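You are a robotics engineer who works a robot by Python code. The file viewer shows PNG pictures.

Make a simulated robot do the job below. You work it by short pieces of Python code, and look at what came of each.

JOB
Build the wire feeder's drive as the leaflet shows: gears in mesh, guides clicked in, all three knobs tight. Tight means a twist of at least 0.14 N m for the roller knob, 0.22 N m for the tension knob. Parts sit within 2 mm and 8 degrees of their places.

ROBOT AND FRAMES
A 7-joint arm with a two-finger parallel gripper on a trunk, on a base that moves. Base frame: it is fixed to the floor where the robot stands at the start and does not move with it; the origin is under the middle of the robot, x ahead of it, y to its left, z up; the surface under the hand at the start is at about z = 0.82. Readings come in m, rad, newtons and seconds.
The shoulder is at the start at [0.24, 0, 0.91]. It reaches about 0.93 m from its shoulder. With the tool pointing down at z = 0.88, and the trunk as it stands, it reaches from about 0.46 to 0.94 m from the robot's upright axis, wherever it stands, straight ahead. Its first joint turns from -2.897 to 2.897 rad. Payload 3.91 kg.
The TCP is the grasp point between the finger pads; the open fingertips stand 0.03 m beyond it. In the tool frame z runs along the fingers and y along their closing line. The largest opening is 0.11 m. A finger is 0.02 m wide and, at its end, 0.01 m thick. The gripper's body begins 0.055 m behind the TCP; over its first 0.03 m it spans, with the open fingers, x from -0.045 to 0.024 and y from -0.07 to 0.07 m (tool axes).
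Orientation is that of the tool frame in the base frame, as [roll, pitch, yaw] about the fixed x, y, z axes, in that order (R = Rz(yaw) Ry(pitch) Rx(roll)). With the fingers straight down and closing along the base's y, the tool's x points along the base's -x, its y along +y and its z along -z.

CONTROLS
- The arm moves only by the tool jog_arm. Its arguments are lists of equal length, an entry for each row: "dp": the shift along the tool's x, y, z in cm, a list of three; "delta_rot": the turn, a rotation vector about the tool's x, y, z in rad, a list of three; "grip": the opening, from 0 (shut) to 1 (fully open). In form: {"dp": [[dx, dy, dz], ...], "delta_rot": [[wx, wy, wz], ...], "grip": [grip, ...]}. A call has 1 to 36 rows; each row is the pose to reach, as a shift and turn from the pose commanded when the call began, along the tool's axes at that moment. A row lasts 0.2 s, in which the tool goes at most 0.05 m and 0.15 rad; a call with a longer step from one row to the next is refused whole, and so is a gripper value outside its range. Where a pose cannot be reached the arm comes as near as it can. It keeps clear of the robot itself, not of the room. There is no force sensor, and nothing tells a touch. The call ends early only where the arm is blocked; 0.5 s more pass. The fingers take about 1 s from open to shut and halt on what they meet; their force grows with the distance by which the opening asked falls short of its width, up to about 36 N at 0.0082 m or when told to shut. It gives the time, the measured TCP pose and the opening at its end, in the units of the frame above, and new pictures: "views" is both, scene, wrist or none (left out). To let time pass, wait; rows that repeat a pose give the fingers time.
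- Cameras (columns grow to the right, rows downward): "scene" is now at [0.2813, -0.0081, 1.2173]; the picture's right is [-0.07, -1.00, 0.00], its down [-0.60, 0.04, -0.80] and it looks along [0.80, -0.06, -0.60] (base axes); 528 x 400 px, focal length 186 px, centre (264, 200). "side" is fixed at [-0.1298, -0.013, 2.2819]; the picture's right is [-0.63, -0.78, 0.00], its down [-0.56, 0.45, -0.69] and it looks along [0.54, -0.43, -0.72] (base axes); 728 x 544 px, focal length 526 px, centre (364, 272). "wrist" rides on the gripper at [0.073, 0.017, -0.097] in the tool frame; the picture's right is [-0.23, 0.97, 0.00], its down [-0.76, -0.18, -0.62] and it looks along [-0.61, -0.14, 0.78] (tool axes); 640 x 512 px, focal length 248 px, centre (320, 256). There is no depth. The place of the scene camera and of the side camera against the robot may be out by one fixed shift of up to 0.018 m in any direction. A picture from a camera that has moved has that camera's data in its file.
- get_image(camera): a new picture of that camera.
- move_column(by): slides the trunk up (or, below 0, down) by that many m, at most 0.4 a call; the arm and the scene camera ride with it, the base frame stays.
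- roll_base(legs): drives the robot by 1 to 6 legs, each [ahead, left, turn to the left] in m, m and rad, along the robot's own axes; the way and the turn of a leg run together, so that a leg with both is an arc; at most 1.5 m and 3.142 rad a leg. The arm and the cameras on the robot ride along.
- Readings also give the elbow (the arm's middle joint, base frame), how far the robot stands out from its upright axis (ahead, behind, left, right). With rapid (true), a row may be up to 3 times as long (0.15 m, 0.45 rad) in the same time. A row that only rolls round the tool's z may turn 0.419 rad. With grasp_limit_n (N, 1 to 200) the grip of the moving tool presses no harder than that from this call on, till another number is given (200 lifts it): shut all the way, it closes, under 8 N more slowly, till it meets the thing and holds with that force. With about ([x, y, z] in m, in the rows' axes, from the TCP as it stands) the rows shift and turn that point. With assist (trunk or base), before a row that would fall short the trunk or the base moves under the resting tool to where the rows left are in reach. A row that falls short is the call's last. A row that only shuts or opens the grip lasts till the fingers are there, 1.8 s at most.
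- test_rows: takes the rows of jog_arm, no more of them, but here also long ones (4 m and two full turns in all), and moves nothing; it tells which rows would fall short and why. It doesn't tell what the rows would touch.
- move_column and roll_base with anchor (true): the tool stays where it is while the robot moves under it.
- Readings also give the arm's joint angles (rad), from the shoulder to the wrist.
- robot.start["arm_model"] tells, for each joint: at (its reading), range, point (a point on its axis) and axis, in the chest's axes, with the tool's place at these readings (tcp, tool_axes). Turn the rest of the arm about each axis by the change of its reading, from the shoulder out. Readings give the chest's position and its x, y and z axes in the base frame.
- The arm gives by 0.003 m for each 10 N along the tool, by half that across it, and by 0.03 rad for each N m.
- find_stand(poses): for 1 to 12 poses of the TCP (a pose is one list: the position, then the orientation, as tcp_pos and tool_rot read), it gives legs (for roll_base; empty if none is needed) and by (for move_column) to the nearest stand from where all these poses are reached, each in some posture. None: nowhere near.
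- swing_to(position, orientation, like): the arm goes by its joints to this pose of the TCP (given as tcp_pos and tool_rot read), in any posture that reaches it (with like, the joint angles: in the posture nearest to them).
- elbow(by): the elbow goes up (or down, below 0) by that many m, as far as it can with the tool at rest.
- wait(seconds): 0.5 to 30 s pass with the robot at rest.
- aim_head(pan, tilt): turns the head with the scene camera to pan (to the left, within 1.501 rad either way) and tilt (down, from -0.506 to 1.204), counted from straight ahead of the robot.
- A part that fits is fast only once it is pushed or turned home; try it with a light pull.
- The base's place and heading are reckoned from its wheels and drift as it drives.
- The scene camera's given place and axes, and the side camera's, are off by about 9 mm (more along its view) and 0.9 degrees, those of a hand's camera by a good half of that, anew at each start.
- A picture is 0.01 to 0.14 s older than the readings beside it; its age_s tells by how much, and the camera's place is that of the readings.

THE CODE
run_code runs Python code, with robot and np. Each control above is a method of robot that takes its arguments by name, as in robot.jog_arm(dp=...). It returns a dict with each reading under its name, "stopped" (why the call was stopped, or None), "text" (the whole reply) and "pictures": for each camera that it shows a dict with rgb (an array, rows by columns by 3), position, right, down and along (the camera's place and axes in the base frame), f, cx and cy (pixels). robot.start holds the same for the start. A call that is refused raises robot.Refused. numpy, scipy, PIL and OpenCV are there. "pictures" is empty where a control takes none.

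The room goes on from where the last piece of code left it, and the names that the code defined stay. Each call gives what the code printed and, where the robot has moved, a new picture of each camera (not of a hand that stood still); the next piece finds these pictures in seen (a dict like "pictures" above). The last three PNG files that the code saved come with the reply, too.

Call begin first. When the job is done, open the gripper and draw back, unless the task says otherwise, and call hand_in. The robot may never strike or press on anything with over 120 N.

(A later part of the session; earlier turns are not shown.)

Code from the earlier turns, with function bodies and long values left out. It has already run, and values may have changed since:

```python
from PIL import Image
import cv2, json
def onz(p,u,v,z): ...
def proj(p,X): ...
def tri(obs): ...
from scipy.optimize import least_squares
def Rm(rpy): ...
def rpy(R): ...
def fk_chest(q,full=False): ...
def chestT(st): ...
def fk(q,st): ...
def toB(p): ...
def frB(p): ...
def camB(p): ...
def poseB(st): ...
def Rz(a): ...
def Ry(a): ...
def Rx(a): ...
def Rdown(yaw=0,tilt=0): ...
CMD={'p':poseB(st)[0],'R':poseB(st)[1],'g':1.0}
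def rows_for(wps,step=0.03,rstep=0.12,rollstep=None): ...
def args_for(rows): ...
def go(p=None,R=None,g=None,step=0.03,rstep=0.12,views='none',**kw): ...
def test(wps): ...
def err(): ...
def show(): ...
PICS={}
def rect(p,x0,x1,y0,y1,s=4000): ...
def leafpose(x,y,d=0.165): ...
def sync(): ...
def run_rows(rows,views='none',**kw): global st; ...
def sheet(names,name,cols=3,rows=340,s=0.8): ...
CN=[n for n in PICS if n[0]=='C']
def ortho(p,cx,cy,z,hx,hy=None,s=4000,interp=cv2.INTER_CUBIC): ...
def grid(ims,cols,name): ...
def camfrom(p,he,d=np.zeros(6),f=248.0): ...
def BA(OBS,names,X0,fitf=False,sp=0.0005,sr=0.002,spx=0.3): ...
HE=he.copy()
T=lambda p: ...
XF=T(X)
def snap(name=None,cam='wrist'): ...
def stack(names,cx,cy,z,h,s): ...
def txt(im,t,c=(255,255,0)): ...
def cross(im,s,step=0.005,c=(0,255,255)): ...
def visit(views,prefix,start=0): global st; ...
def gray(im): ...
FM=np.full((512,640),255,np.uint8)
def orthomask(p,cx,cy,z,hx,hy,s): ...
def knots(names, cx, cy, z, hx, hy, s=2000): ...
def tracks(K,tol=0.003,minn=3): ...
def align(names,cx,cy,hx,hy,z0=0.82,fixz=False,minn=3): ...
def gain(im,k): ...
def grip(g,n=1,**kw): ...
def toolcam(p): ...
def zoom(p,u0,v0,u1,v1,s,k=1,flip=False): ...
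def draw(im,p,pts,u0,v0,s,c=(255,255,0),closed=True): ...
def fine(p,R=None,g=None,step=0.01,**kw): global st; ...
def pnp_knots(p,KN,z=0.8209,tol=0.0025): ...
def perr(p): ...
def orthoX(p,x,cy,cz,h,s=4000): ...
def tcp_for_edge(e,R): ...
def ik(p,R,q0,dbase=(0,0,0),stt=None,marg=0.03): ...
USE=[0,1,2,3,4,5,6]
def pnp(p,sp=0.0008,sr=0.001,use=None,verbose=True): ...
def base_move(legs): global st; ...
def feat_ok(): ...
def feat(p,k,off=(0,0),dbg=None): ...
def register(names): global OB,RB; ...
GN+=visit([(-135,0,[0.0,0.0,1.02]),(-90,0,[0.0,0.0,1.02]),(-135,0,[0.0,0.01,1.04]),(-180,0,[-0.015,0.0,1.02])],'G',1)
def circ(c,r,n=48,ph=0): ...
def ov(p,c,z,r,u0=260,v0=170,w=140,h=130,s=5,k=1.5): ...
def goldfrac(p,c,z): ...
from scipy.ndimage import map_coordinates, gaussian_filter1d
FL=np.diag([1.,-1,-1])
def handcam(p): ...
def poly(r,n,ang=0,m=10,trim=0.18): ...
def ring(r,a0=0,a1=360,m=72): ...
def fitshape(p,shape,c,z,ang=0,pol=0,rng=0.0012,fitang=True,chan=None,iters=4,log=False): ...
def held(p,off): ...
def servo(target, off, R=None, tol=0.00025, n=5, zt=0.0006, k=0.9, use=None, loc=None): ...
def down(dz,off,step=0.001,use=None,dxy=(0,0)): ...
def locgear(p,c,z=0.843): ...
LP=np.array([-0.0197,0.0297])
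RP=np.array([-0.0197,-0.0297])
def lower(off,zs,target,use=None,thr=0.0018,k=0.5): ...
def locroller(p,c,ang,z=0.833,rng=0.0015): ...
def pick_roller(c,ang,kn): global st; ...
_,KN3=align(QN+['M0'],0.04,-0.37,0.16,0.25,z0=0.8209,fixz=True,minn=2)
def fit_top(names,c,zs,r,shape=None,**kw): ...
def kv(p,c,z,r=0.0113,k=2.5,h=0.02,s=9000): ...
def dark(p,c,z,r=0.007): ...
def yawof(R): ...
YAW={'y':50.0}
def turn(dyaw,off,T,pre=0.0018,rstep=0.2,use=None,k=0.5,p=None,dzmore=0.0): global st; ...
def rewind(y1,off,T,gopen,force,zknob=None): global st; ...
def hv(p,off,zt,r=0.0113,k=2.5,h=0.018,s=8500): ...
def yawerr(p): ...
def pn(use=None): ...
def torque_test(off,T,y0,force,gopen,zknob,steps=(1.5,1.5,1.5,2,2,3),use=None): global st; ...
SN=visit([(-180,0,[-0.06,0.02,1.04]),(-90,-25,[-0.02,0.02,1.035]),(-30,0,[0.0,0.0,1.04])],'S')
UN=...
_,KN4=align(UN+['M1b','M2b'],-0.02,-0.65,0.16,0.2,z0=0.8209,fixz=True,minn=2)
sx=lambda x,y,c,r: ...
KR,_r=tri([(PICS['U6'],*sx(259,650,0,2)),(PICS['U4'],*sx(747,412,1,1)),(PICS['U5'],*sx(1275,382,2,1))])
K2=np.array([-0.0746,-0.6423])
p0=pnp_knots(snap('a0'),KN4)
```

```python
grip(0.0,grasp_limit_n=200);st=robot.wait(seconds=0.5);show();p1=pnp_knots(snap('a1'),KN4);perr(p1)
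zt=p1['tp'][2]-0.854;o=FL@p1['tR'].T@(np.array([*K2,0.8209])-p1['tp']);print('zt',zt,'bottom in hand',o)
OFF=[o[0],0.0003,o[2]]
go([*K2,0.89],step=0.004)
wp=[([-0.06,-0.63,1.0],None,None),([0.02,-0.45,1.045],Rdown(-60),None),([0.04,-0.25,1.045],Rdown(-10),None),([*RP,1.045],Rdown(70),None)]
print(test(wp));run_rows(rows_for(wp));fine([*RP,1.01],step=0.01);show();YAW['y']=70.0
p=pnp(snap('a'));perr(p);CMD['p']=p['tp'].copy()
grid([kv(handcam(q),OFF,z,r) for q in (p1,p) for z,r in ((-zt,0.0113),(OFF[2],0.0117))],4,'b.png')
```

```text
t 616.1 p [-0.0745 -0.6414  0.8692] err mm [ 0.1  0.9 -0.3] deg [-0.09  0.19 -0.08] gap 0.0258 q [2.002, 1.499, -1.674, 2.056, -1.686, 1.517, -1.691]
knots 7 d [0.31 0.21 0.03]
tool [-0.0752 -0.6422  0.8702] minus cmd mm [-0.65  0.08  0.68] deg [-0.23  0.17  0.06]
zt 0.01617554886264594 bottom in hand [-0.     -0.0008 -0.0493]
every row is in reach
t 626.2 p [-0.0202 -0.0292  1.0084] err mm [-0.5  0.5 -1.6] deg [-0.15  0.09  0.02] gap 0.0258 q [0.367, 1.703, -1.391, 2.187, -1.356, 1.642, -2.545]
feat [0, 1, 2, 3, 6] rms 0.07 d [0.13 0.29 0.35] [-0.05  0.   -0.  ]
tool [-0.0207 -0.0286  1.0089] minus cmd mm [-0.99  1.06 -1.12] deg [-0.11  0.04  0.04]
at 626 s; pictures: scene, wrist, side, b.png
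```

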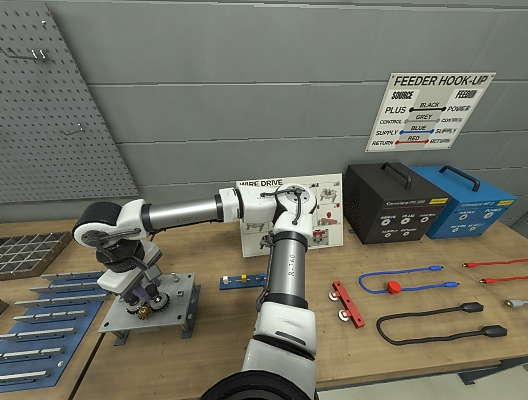

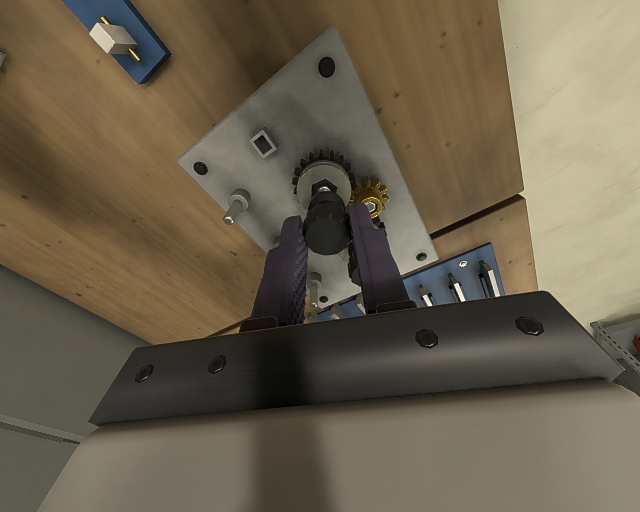

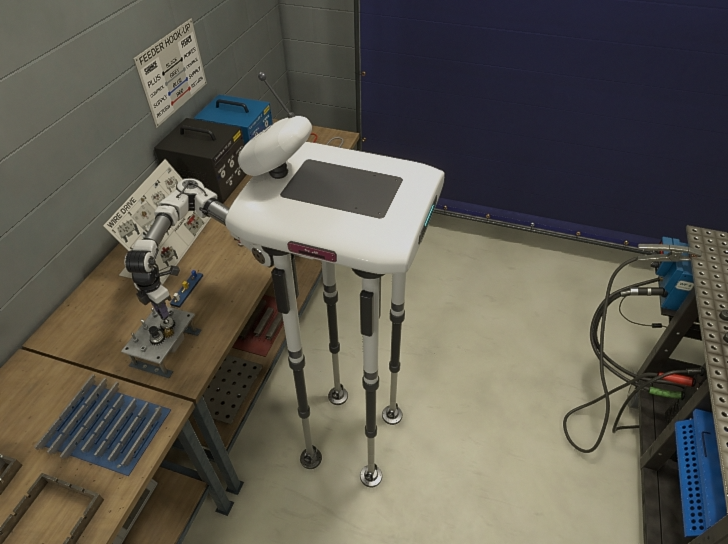

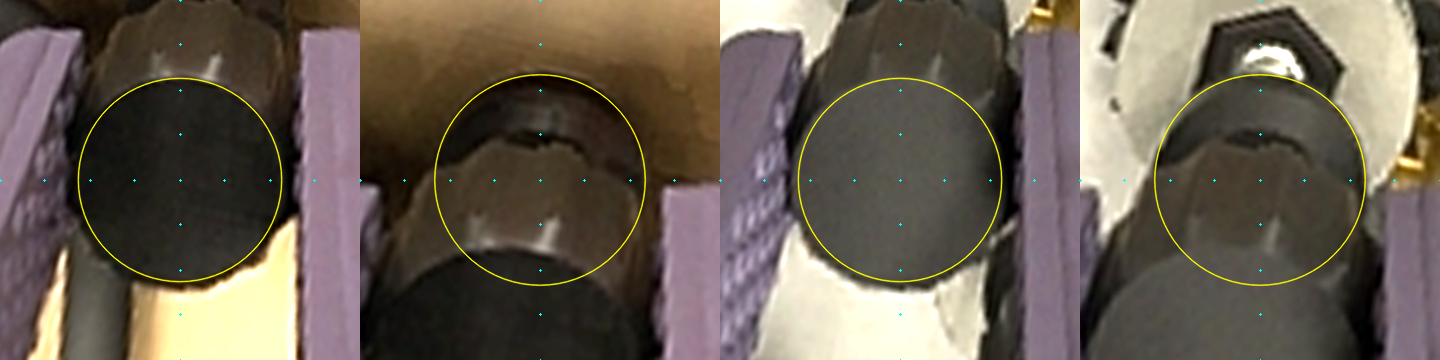

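```python
T_=np.array([-0.0196,-0.0296]);OFF[1]=0.0001
p=servo([*T_,0.9505],OFF,tol=0.00045,n=4,k=0.7)
ps=[p]+lower(OFF,[0.947,0.944,0.942,0.940,0.9385],T_,thr=0.0017)
if held(ps[-1],OFF)[2]<0.9425:
    grip(0.0,grasp_limit_n=16);p=None
    for i in range(4):
        p=turn(-75,OFF,T_,pre=0.0022,rstep=0.14,p=p);ps.append(p)
    p=down(-0.0045,OFF);ps.append(p)
grid([hv(q,OFF,zt) for q in ps[-8:]],4,'a.png')
```

```text
servo [ 0.03  0.17 -0.19] tilt [-0.15  0.03 -0.  ]
held [-19.51 -29.23 947.28] tool-cmd [0.1  0.65 0.28] [-0.22 -0.01 -0.  ] gap 0.0258
held [-19.87 -29.23 944.24] tool-cmd [-0.12  0.78  0.24] [-0.17  0.1  -0.  ] gap 0.0258
held [-19.88 -29.25 941.95] tool-cmd [-0.23  0.96 -0.05] [-0.18  0.14 -0.  ] gap 0.0258
held [-19.73 -29.48 940.78] tool-cmd [-0.37  0.68  0.77] [ 0.07 -0.04  0.03] gap 0.0258
held [-19.62 -29.1  939.74] tool-cmd [-0.29  1.21  1.24] [-0.03  0.01  0.01] gap 0.0257
yaw -5 held [-19.23 -29.5  939.25] tool-cmd [-0.01  0.95  1.74] [ 0.1  -0.1   0.23] gap 0.0262 q7 -1.258
yaw -80 held [-19.34 -30.07 939.08] tool-cmd [0.13 0.47 2.03] [ 0.05 -0.03 -0.03] gap 0.0262 q7 0.023
yaw -155 held [-20.07 -30.06 938.61] tool-cmd [-0.49  0.2   1.73] [ 0.1  -0.05  0.13] gap 0.0262 q7 1.333
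yaw -230 held [-20.09 -29.34 938.38] tool-cmd [-0.69  0.72  1.97] [0.06 0.02 0.23] gap 0.0262 q7 2.639
held [-20.1  -29.3  938.43] tool-cmd [-0.64  0.83 -2.48] [-0.01  0.08  0.33] gap 0.0262
at 648 s; pictures: scene, wrist, side, a.png
```

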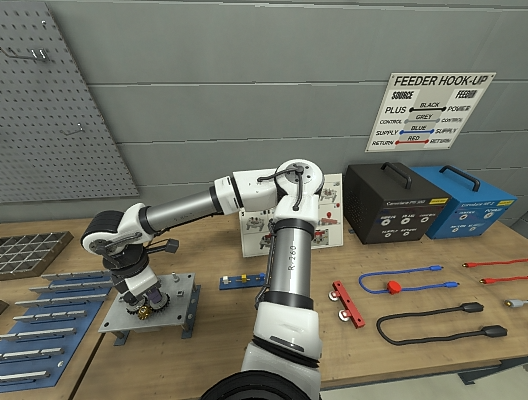

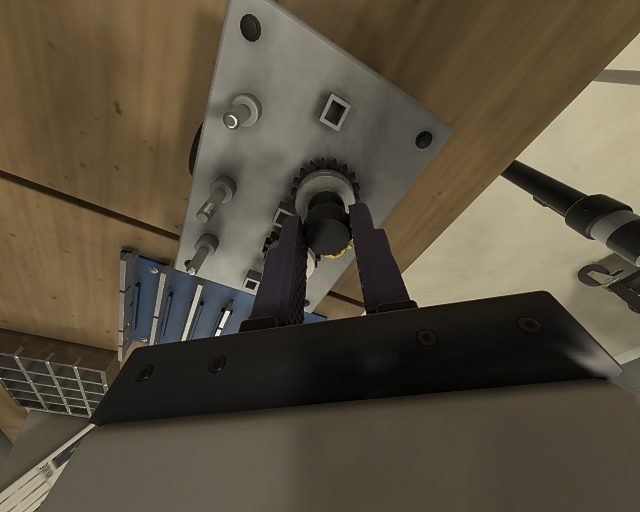

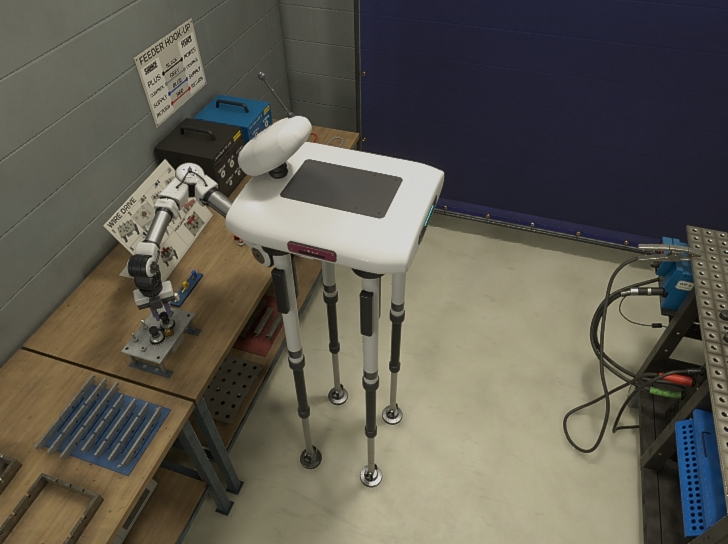

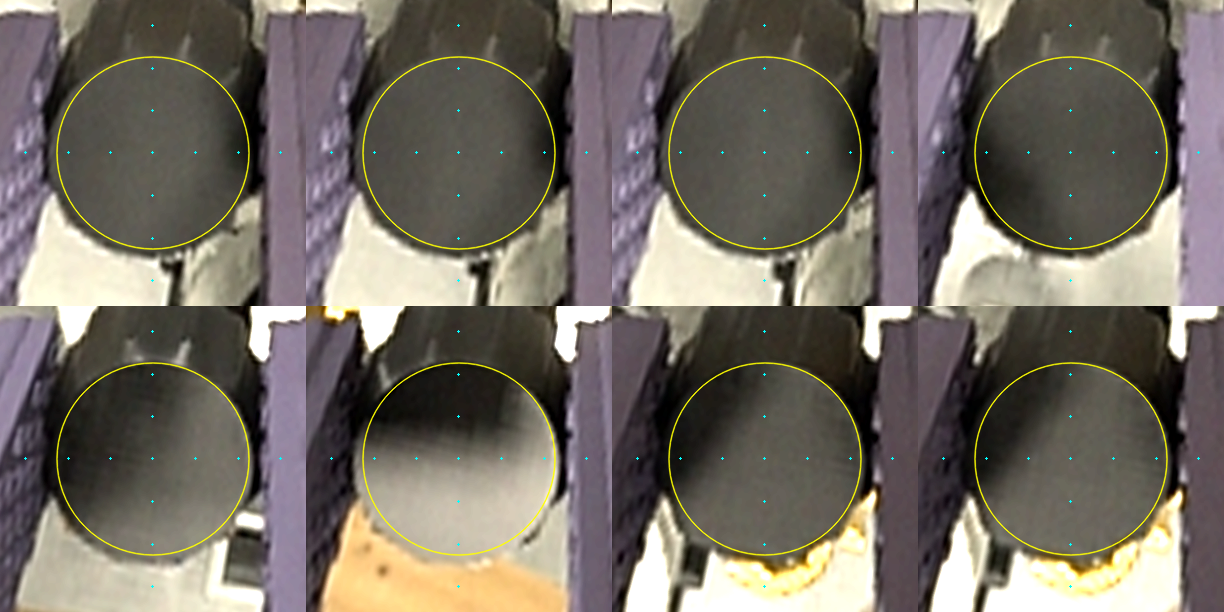

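```python
def screw(off,T,zk,force,gopen,y0=70,strokes=3,stepdeg=50,use=None):
    ps=[]
    for s_ in range(strokes):
        p=rewind(y0,off,T,gopen,force,zknob=zk);z0=held(p,off)[2];zprev=z0
        for i in range(300//stepdeg):
            p=turn(-stepdeg,off,T,pre=0.0008,rstep=0.12,p=p,use=use);ps.append(p);z=held(p,off)[2]
            if (z>zprev+0.0003 or z<zprev-0.0006) and i>0 or yawerr(p)>0.45: print('slip');return ps,zk
            zprev=z
        zk-=0.00104
    return ps,zk
ps,zk=screw(OFF,T_,0.938,16,0.31)
grid([hv(q,OFF,zt) for q in ps[-8:]],4,'a.png')
```

```text
regrasp err [ 0.3  -0.15  0.89]
yaw 20 held [-19.67 -29.52 938.5 ] tool-cmd [-0.38  0.53  0.45] [0.11 0.02 0.26] gap 0.0265 q7 -1.672
yaw -30 held [-19.6  -29.57 938.31] tool-cmd [-0.42  0.57  0.61] [ 0.05 -0.07 -0.01] gap 0.0265 q7 -0.803
no features
yaw -80 held [-19.23 -31.08 936.58] tool-cmd [ 0.1  -0.88 -0.94] [-0.    0.1  -0.14] gap 0.0265 q7 0.054
slip
at 664 s; pictures: scene, wrist, side, a.png
```

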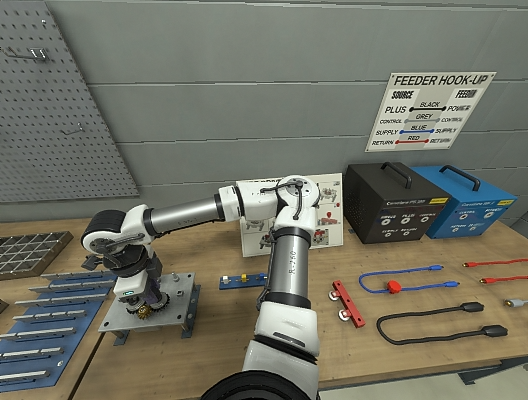

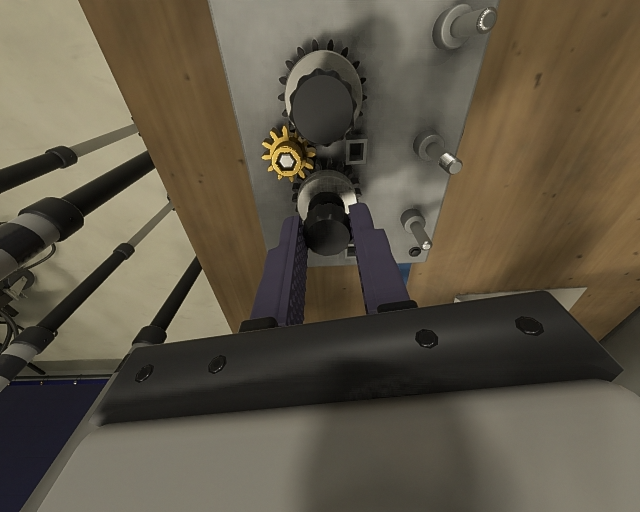

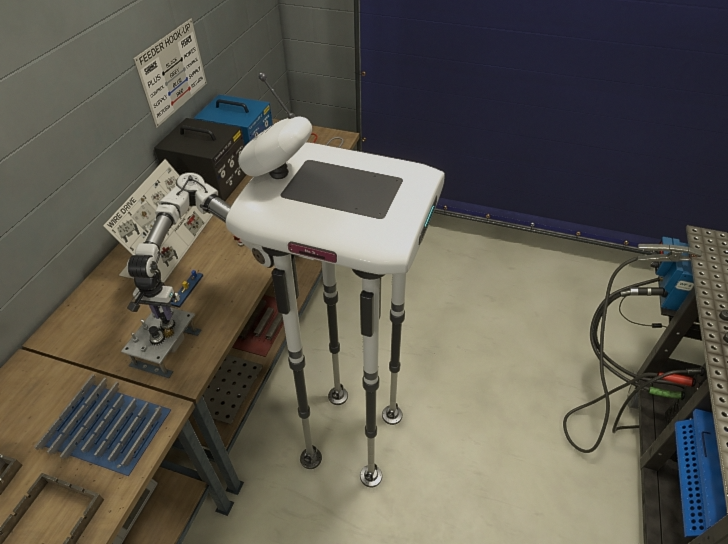

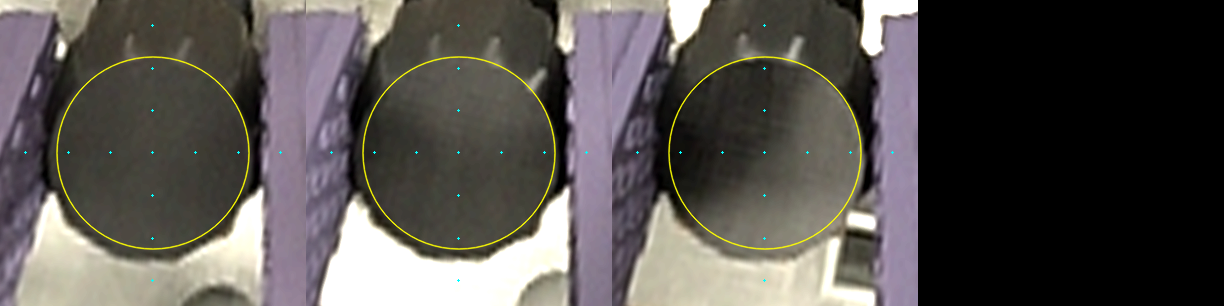

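```python
EDG=[[0,0.0704,1],[0,-0.0743,-1],[1,0.104,1],[1,-0.104,-1]];ZE=0.9112
def edgepts(p,rng=0.0025):
    f=p['rgb'].astype(float);ch=np.log((f[...,0]+5)/(f[...,2]+5));ch=cv2.GaussianBlur(ch,(0,0),0.5);out=[];t=np.linspace(-rng,rng,41)
    for k,(ax,v,sg) in enumerate(EDG):
        if (p['position'][ax]-v)*sg>-0.002: continue
        for w in (np.arange(-0.095,0.096,0.005) if ax==0 else np.arange(-0.066,0.063,0.005)):
            X=np.zeros((len(t),3));X[:,ax]=v+sg*t;X[:,1-ax]=w;X[:,2]=ZE;uv=proj(p,X)
            if ((X-p['position'])@p['along']).min()<0.02 or uv.min()<4 or uv[:,0].max()>635 or uv[:,1].max()>500: continue
            if FM[uv[:,1].astype(int),uv[:,0].astype(int)].min()==0: continue
            pr=map_coordinates(ch,[uv[:,1]-.5,uv[:,0]-.5],order=1);a,b=pr[:8].mean(),pr[-8:].mean()
            if not(0.0<a<0.28 and 0.4<b<1.0) or pr[:8].std()>0.03 or pr[-8:].std()>0.05: continue
            m=(a+b)/2;i=np.nonzero((pr[:-1]<m)&(pr[1:]>=m))[0]
            if len(i)!=1: continue
            i=i[0];s_=(m-pr[i])/(pr[i+1]-pr[i]);out.append((k,uv[i]+(uv[i+1]-uv[i])*s_))
    return out
def edgeres(q,E):
    if not E: return np.zeros(0)
    U=np.array([u for k,u in E]);d=q['along']+np.outer((U[:,0]-q['cx'])/q['f'],q['right'])+np.outer((U[:,1]-q['cy'])/q['f'],q['down'])
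    X=q['position']+d*((ZE-q['position'][2])/d[:,2])[:,None]
    return np.array([(X[i,EDG[k][0]]-EDG[k][1])*EDG[k][2] for i,(k,u) in enumerate(E)])
acc={0:[],1:[],2:[],3:[]}
for n in CN+GN+['R0','S0','S2']:
    q=PICS[n];E=edgepts(q);r_=edgeres(q,E)
    for k in range(4):
        v=[x for (kk,u),x in zip(E,r_) if kk==k]
        if len(v)>4: acc[k].append(round(np.median(v)*1000,2))
for k in acc: print(k,np.array(acc[k]))
```

```text
0 [0.32 0.7  0.21 0.59 0.12]
1 [-0.4  -0.33 -0.58 -0.54 -0.84 -0.67 -0.78 -0.84 -0.8  -0.73 -0.78 -0.84 -0.69 -0.71 -0.68 -0.75 -0.76 -0.75 -0.34]
2 [-0.68 -0.77 -0.46 -0.68 -0.59 -0.6  -0.52 -0.56 -0.72 -0.97 -0.66 -0.78 -1.01 -0.79 -0.53 -0.73 -0.79 -0.85 -0.18 -0.7 ]
3 [-0.67 -0.93 -0.68 -0.7  -0.77 -0.73 -0.77 -0.78 -0.9  -0.74 -0.58 -0.93 -0.78 -0.83 -0.74]
at 664 s; pictures: none, as the robot has not moved
```

```python
EDG=[[1,-0.10325,-1],[0,-0.0736,-1],[1,0.1033,1]]
def pnp(p,sp=0.001,sr=0.001,use=None,verbose=True):
    q=p
    for it in range(2):
        ob=[(k,feat(q,k)) for k in (use or USE)];ob=[(k,u) for k,u in ob if u is not None];E=edgepts(q,0.0035 if it==0 else 0.0025)
        if not ob and len(E)<5: print('no features');q['nf']=0;return q
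        XX=XF[[k for k,u in ob]].reshape(-1,3);U=np.array([u for k,u in ob]).reshape(-1,2)
        def f(d):
            c=camfrom(p,HE,d);return np.r_[((proj(c,XX)-U)/0.15).ravel(),edgeres(c,E)/0.0006,d[:3]/sp,d[3:]/sr]
        s=least_squares(f,np.zeros(6),x_scale='jac',loss='soft_l1');q=camfrom(p,HE,s.x)
    if verbose: print('feat',[k for k,u in ob],'edge',np.bincount([k for k,u in E],minlength=3),'rms',round((proj(q,XX)-U).std(),2) if ob else None,'d',(s.x[:3]*1000).round(2),np.degrees(s.x[3:]).round(2))
    q['d']=s.x;q['nf']=len(ob)
    return q
p=pnp(snap('s'));print(held(p,OFF))
p=turn(-50,OFF,T_,pre=0.0008,rstep=0.12,p=p,k=0);p=turn(-100,OFF,T_,pre=0.0008,rstep=0.12,p=p)
p=rewind(70,OFF,T_,0.31,16,zknob=0.9370)
for i in range(3): p=turn(-100,OFF,T_,pre=0.0008,rstep=0.14,p=p)
p=rewind(70,OFF,T_,0.31,16,zknob=0.9358);ps=[p];zprev=held(p,OFF)[2]
for d in (50,50,70,40,40,50):
    p=turn(-d,OFF,T_,pre=0.0008,rstep=0.1,p=p);ps.append(p);z=held(p,OFF)[2]
    if p['nf']>1 and (z>zprev+0.0003 or yawerr(p)>0.45): print('slip');break
    zprev=z
grid([hv(q,OFF,zt) for q in ps[-8:]],4,'a.png')
```

```text
feat [] edge [10 30  0] rms None d [-0.82 -0.17  0.37] [0. 0. 0.]
[-0.0201 -0.0313  0.9369]
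yaw -130 held [-19.61 -29.82 938.11] tool-cmd [-0.34  0.31  1.96] [ 0.07  0.04 -0.19] gap 0.0265 q7 0.911
yaw -230 held [-19.8  -29.69 937.75] tool-cmd [-0.51  0.34  0.44] [0.07 0.07 0.24] gap 0.0265 q7 2.637
 regrasp err [ 0.42  0.27 -0.13]
yaw -30 held [-19.33 -29.76 936.5 ] tool-cmd [0.07 0.58 0.46] [-0.04  0.26 -0.13] gap 0.0261 q7 -0.799
yaw -130 held [-19.93 -30.07 936.2 ] tool-cmd [-0.46  0.07  0.5 ] [0.1  0.19 0.14] gap 0.0261 q7 0.927
yaw -230 held [-20.16 -29.26 935.8 ] tool-cmd [-0.86  0.6   0.4 ] [ 0.16  0.18 -0.08] gap 0.0261 q7 2.641
 regrasp err [0.69 0.44 0.27]
 regrasp err [ 0.13  0.03 -0.16]
yaw 20 held [-19.79 -29.44 935.6 ] tool-cmd [-0.31  0.87  0.8 ] [ 0.1  -0.15  0.05] gap 0.0262 q7 -1.662
yaw -30 held [-19.58 -29.49 935.38] tool-cmd [-0.1   1.01  0.58] [-0.03 -0.04 -0.05] gap 0.0262 q7 -0.791
yaw -100 held [-20.05 -30.58 934.52] tool-cmd [-0.57 -0.13 -0.06] [ 0.09 -0.06  0.29] gap 0.0262 q7 0.417
yaw -140 held [-19.66 -29.86 934.55] tool-cmd [-0.5   0.18  0.82] [-0.01 -0.17  0.63] gap 0.0262 q7 1.11
slip
at 709 s; pictures: scene, wrist, side, a.png
```

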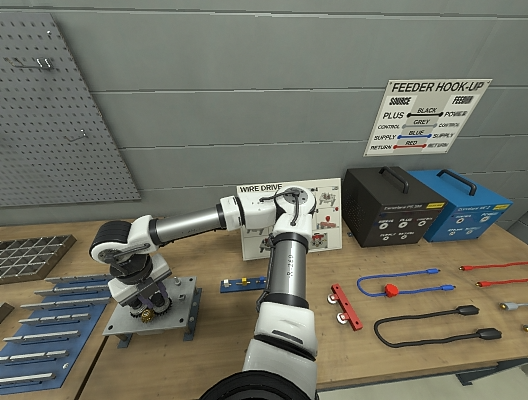

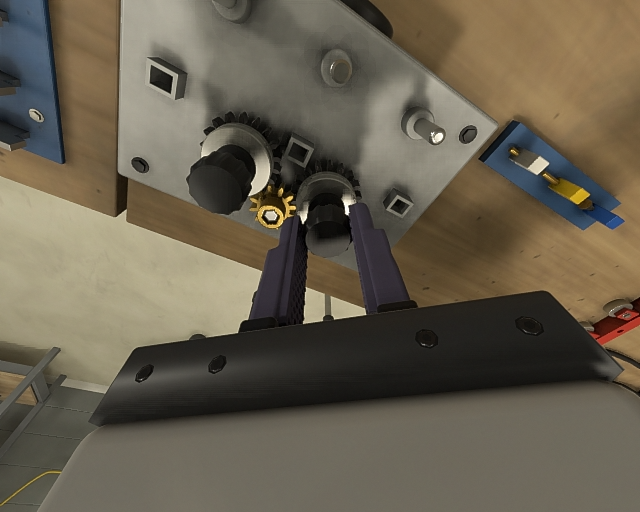

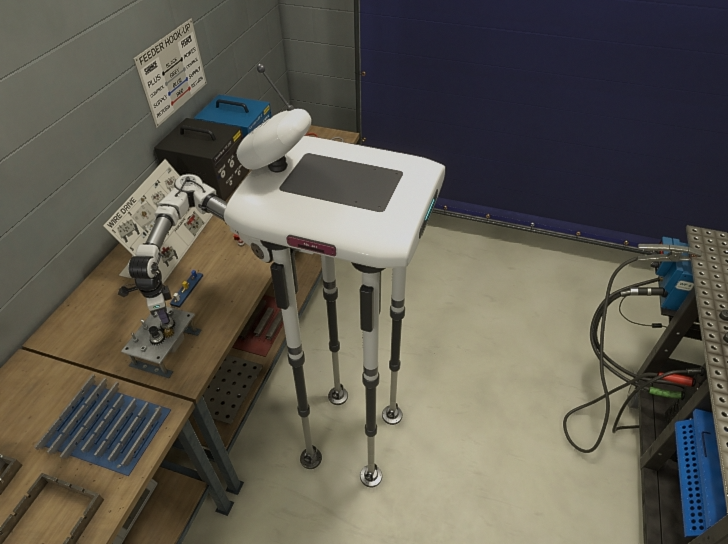

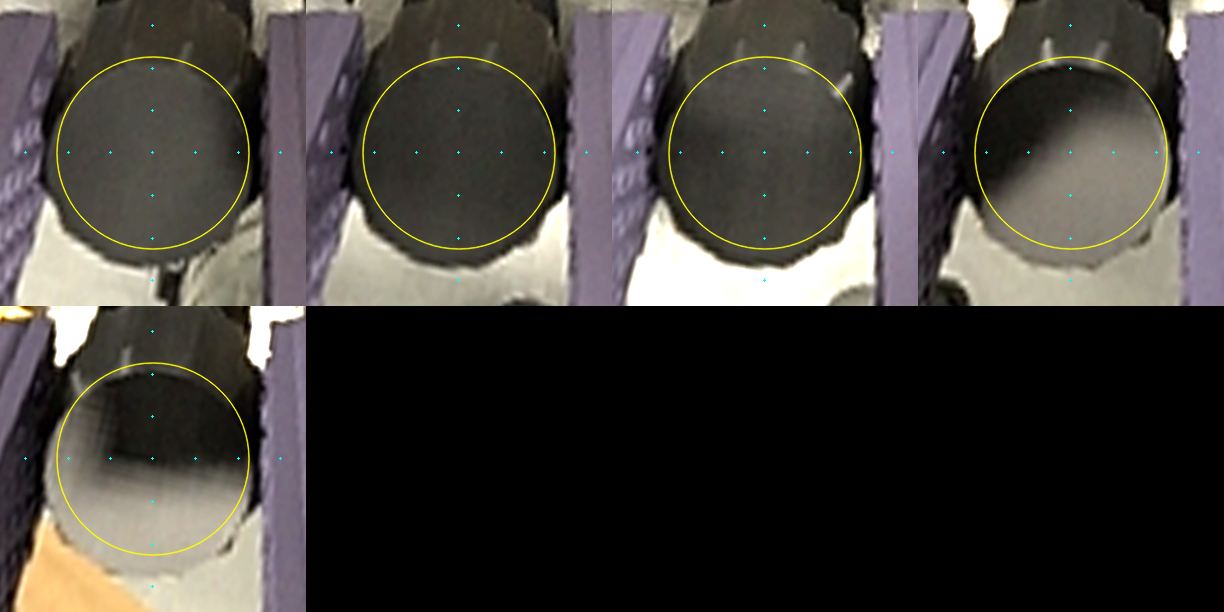

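```python
p=pn();a=yawerr(p);grip(0.31,n=2);st=robot.wait(seconds=0.5);p=pn();b=yawerr(p);print(a,b,np.radians(a-b)/0.03)
ps=torque_test(OFF,T_,-170,16,0.31,0.9358,steps=(2,2,3,3,4,5))
def ribphase(p,c,z=0.9665):
    g=gray(p['rgb']);v=p['position'][:2]-c;a0=np.degrees(np.arctan2(-v[1],-v[0]))
    return a0
grid([kv(q,T_,0.9697,h=0.018,s=8500,k=2) for q in ps],4,'a.png')
```

```text
0.6272744585808588 0.11993815274240212 0.29515629839286667
 regrasp err [-0.17 -0.27 -0.53]
lag deg [0.12 0.44 0.82 0.63 0.49 0.61 0.46] free 0.42 -> torque N m 0.02
at 728 s; pictures: scene, wrist, side, a.png
```

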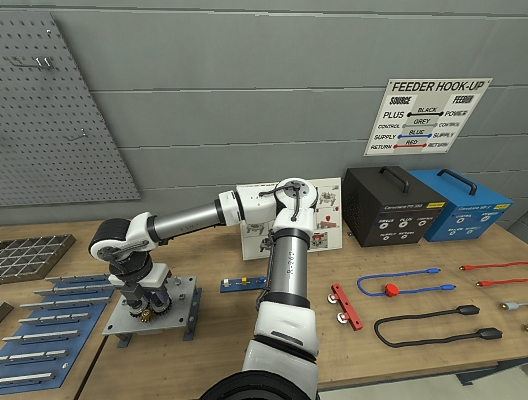

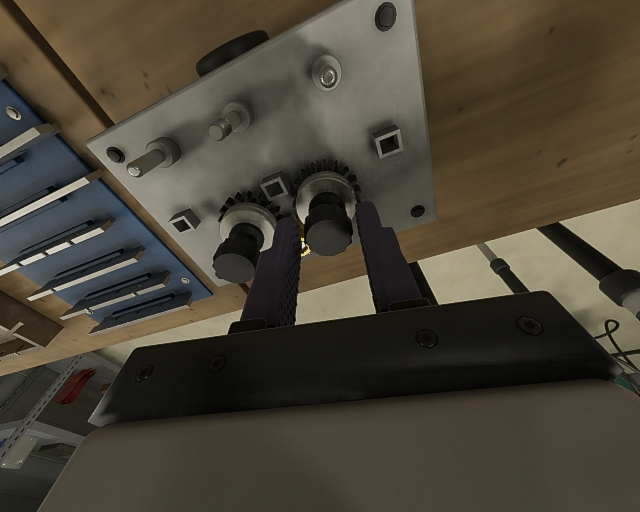

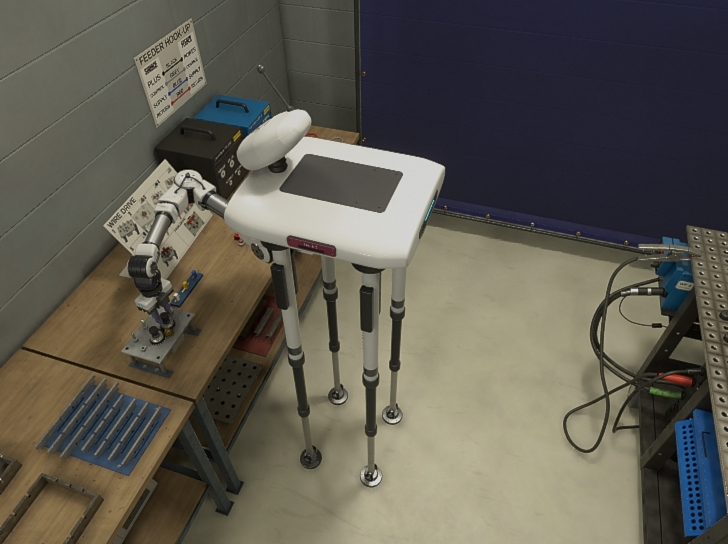

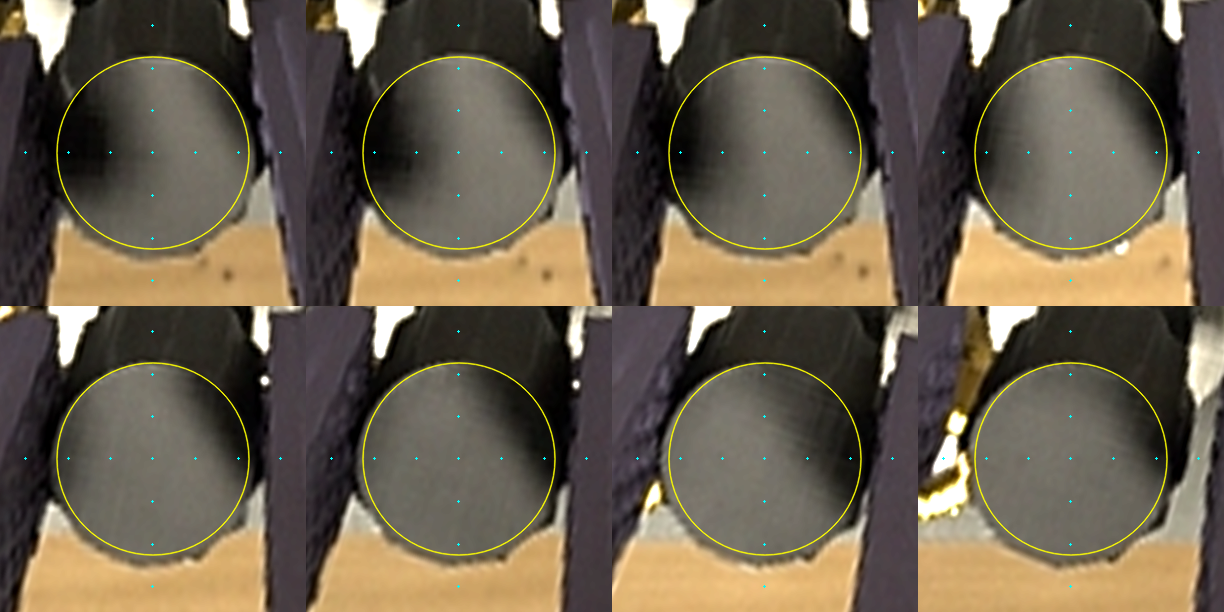

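```python
go(CMD['p']+[0,0,0.055],step=0.008)
def rectshape(hx,hy,m=10):
    P=[];N=[]
    for t in np.linspace(-0.7,0.7,m):
        P+=[[hx,t*hy],[-hx,t*hy],[t*hx,hy],[t*hx,-hy]];N+=[[1,0],[-1,0],[0,1],[0,-1]]
    return np.array(P,float),np.array(N,float)
GP={'w':[0.07,-0.1945],'y':[0.07,-0.2562],'b':[0.07,-0.318]}
ims=[]
for k,c in GP.items():
    for n in ['Q0','Q1','Q2','Q4']:
        im=ortho(PICS[n],*c,0.862,0.014,s=12000);cv2.rectangle(im,(168-84,168-72),(168+84,168+72),(255,0,0),1);ims.append(cross(im,12000))
grid(ims,4,'a.png')
Image.fromarray(np.ascontiguousarray(zoom(PICS['Q3'],200,80,490,230,5,1.3)[::-1,::-1])).save('b.png')
```

```text
at 730 s; pictures: scene, wrist, side, a.png, b.png
```

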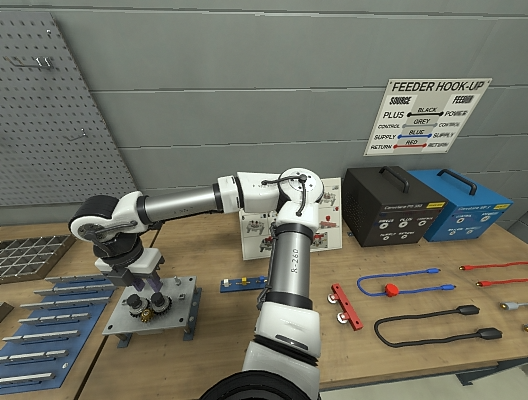

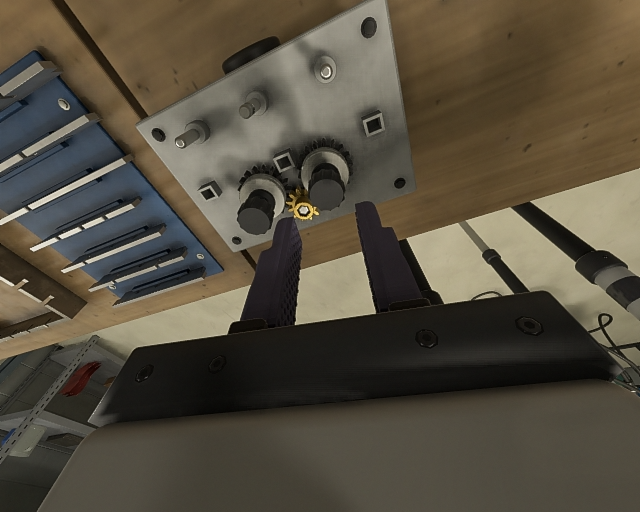

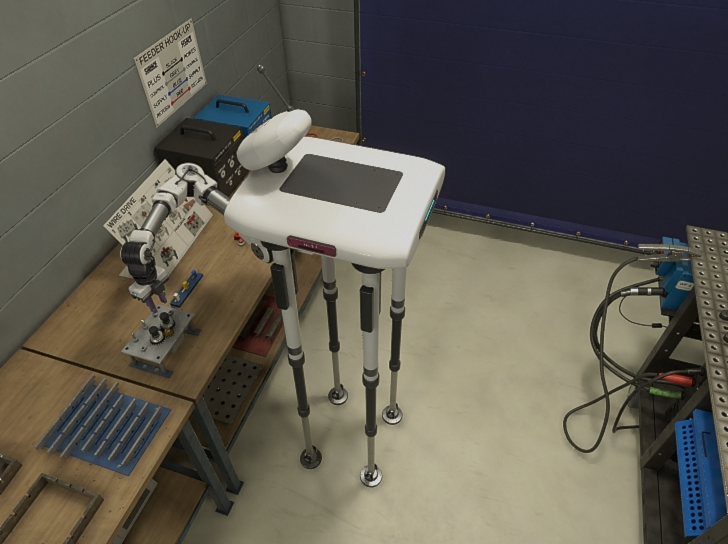

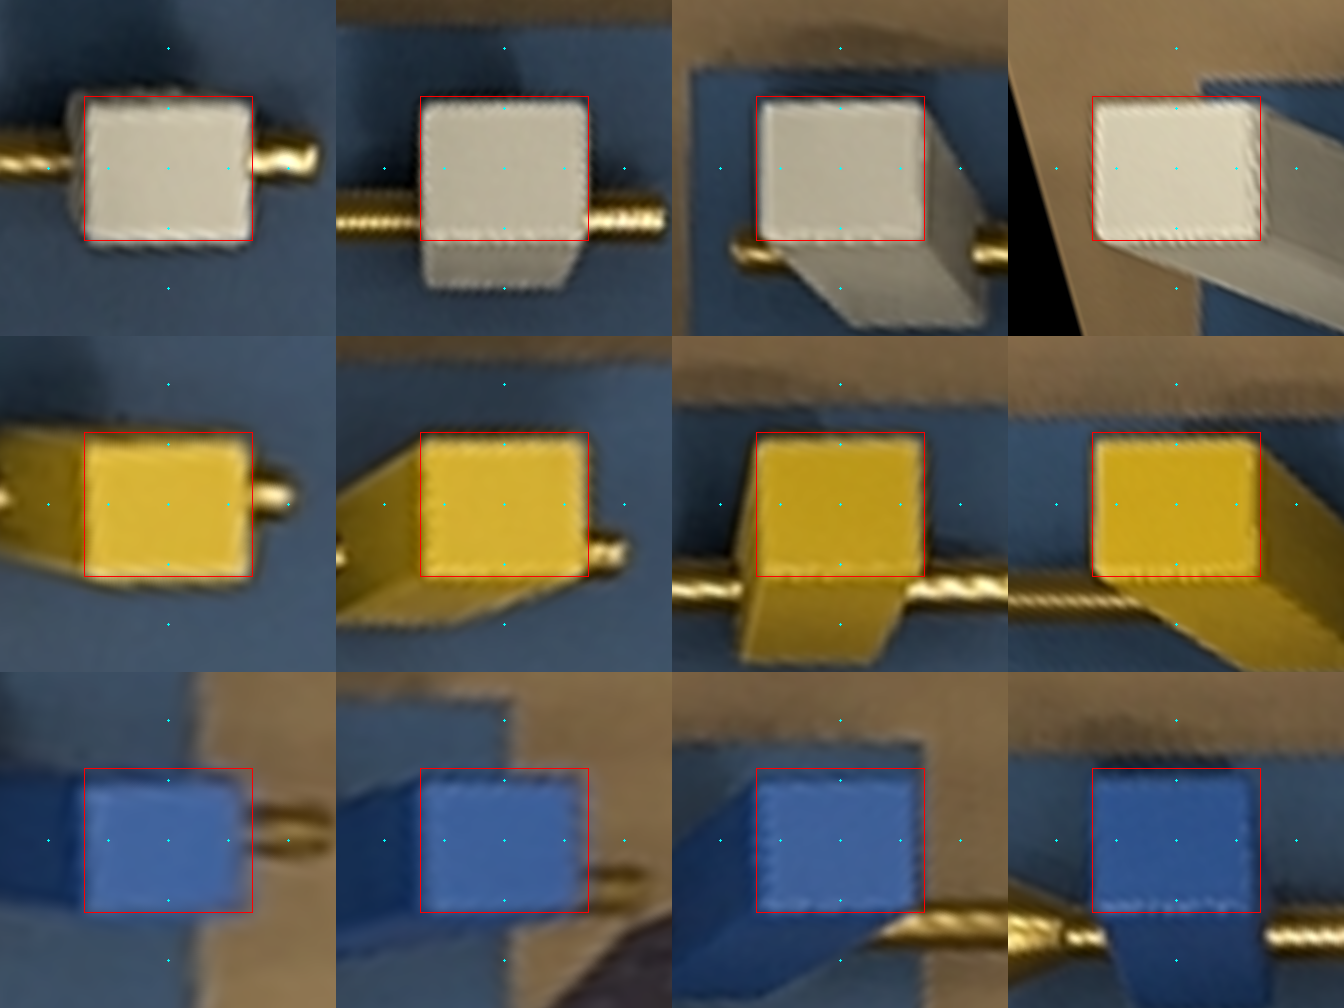

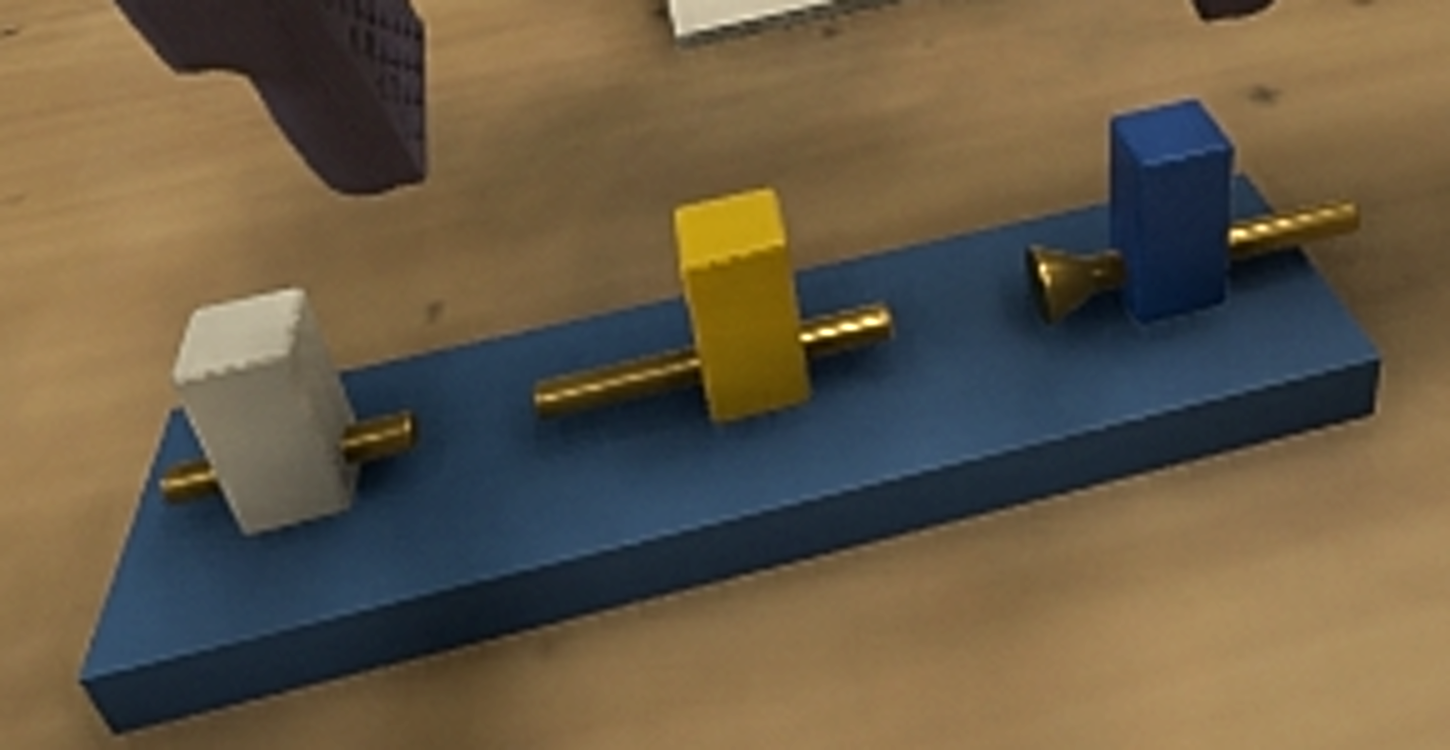

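```python
GP={'w':np.array([0.0699,-0.1945]),'y':np.array([0.0697,-0.2560]),'b':np.array([0.0695,-0.3176])}
print(tri([(PICS['Q3'],490-81/5,230-682/5),(PICS['Q0'],*sx(289,220,0,0)),(PICS['Q2'],*sx(1193,190,2,0))]))
def gv(p,c,z,hx=0.006,hy=0.007,h=0.016,s=11000,k=1.3):
    im=np.ascontiguousarray(gain(ortho(p,c[0],c[1],z,h,s=s),k));m=(im.shape[0]-1)/2
    cv2.rectangle(im,(int((m-hy*s)*16),int((m-hx*s)*16)),(int((m+hy*s)*16),int((m+hx*s)*16)),(255,0,0),1,cv2.LINE_AA,4);return cross(im,s)
def approach_guide(c):
    go([*c,0.93],Rdown(-90.2),0.24);fine([*c,0.897],step=0.006);p0=pnp_knots(snap('a0'),KN3);perr(p0)
    CMD['p']=p0['tp'].copy();return p0
go([0.03,-0.15,1.04],Rdown(-130));go([0.065,-0.25,1.02],Rdown(-90.2),0.24)
p0=approach_guide(GP['y']);print(ortho(p0,*GP['y'],0.862,0.004,s=2000).mean((0,1)))
col=ortho(p0,*GP['y'],0.862,0.004,s=2000).mean((0,1))
if col[0]>3*col[2]:
    fine([*GP['y'],0.877],step=0.003);p1=pnp_knots(snap('a1'),KN3);perr(p1)
    grid([gv(q,GP['y'],0.862) for q in (p0,p1)],2,'a.png')
```

```text
(array([ 0.0517, -0.1726,  0.8322]), [array([-2.3,  3.1]), array([ 0.5, -1.4]), array([ 0.3, -3.6])])
knots 2 d [ 1.24 -0.33  0.39]
tool [ 0.0697 -0.2572  0.8983] minus cmd mm [-0.02 -1.2   1.3 ] deg [ 0.06 -0.16 -0.09]
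[116.5     92.2461  18.3672]
knots 2 d [ 0.25 -0.59  0.96]
tool [ 0.0701 -0.256   0.8764] minus cmd mm [ 0.41  0.03 -0.58] deg [ 0.04 -0.11 -0.05]
at 739 s; pictures: scene, wrist, side, a.png
```

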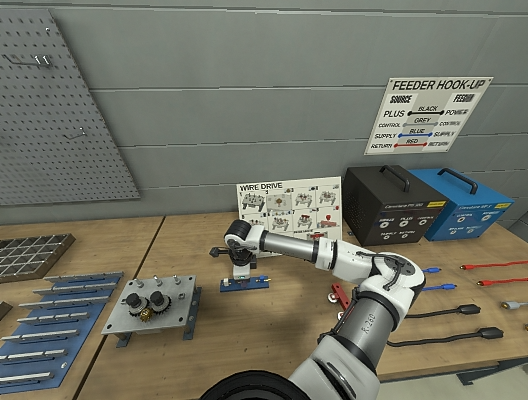

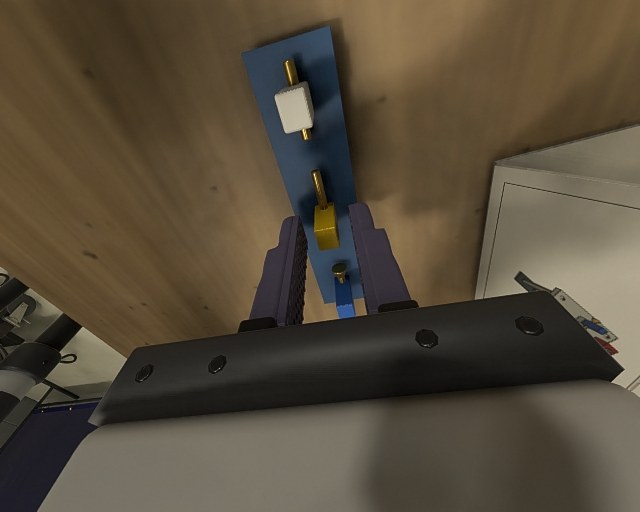

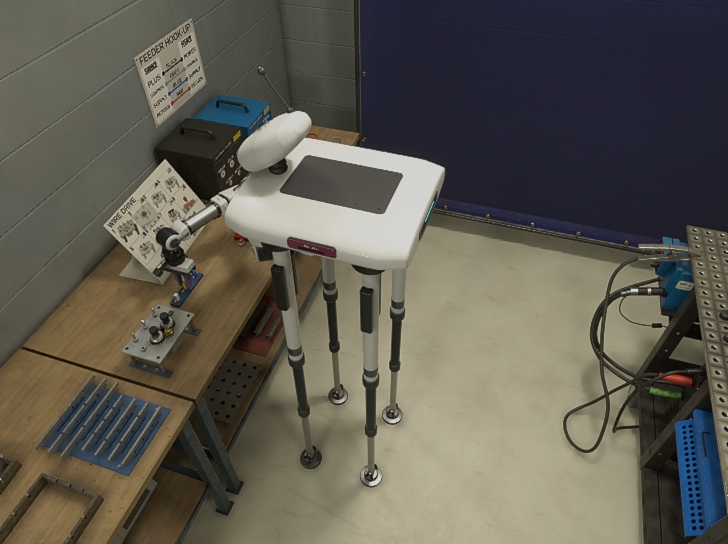

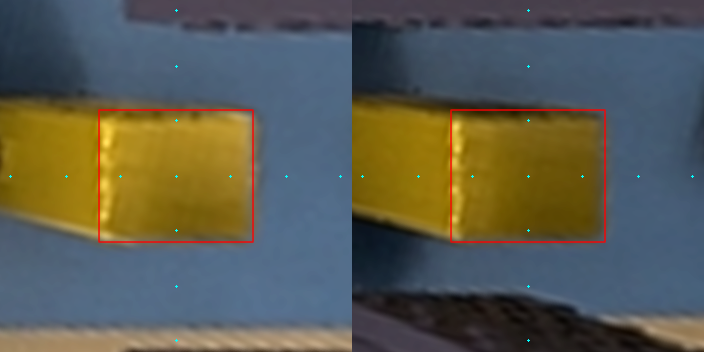

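```python
grip(0.0,grasp_limit_n=200);st=robot.wait(seconds=0.5);show();p1=pnp_knots(snap('a1'),KN3);perr(p1);PICS['gy1']=p1
fine(CMD['p']+[0,0,0.006],step=0.001);p2=pnp_knots(snap('a2'),KN3);perr(p2)
fine(CMD['p']+[0,0,0.014],step=0.002);p3=pnp_knots(snap('a3'),KN3);perr(p3)
grid([gv(p1,GP['w'],0.862),gv(p1,GP['y'],0.862),gv(p3,GP['w'],0.862),gv(p3,GP['y'],0.832,0.0045,0.0055)],4,'a.png')
grid([zoom(q,280,150,380,270,5,1.5) for q in (p1,p2,p3)],3,'b.png')
```

```text
t 740.4 p [ 0.0697 -0.2536  0.8746] err mm [-0.   2.4 -2.4] deg [ 0.06 -0.09  0.07] gap 0.0106 q [1.028, 1.457, -1.693, 2.217, -1.735, 1.541, -0.391]
knots 3 d [ 0.17 -0.62  0.99]
tool [ 0.0701 -0.2559  0.8765] minus cmd mm [ 0.39  0.08 -0.55] deg [ 0.04 -0.11 -0.04]
knots 2 d [-0.31 -0.4   1.89]
tool [ 0.0693 -0.2562  0.8822] minus cmd mm [-0.44 -0.16 -0.78] deg [ 0.14 -0.11 -0.07]
knots 4 d [-1.04 -0.8   0.6 ]
tool [ 0.0694 -0.2551  0.8963] minus cmd mm [-0.3   0.88 -0.72] deg [ 0.09 -0.15 -0.09]
at 745 s; pictures: scene, wrist, side, a.png, b.png
```

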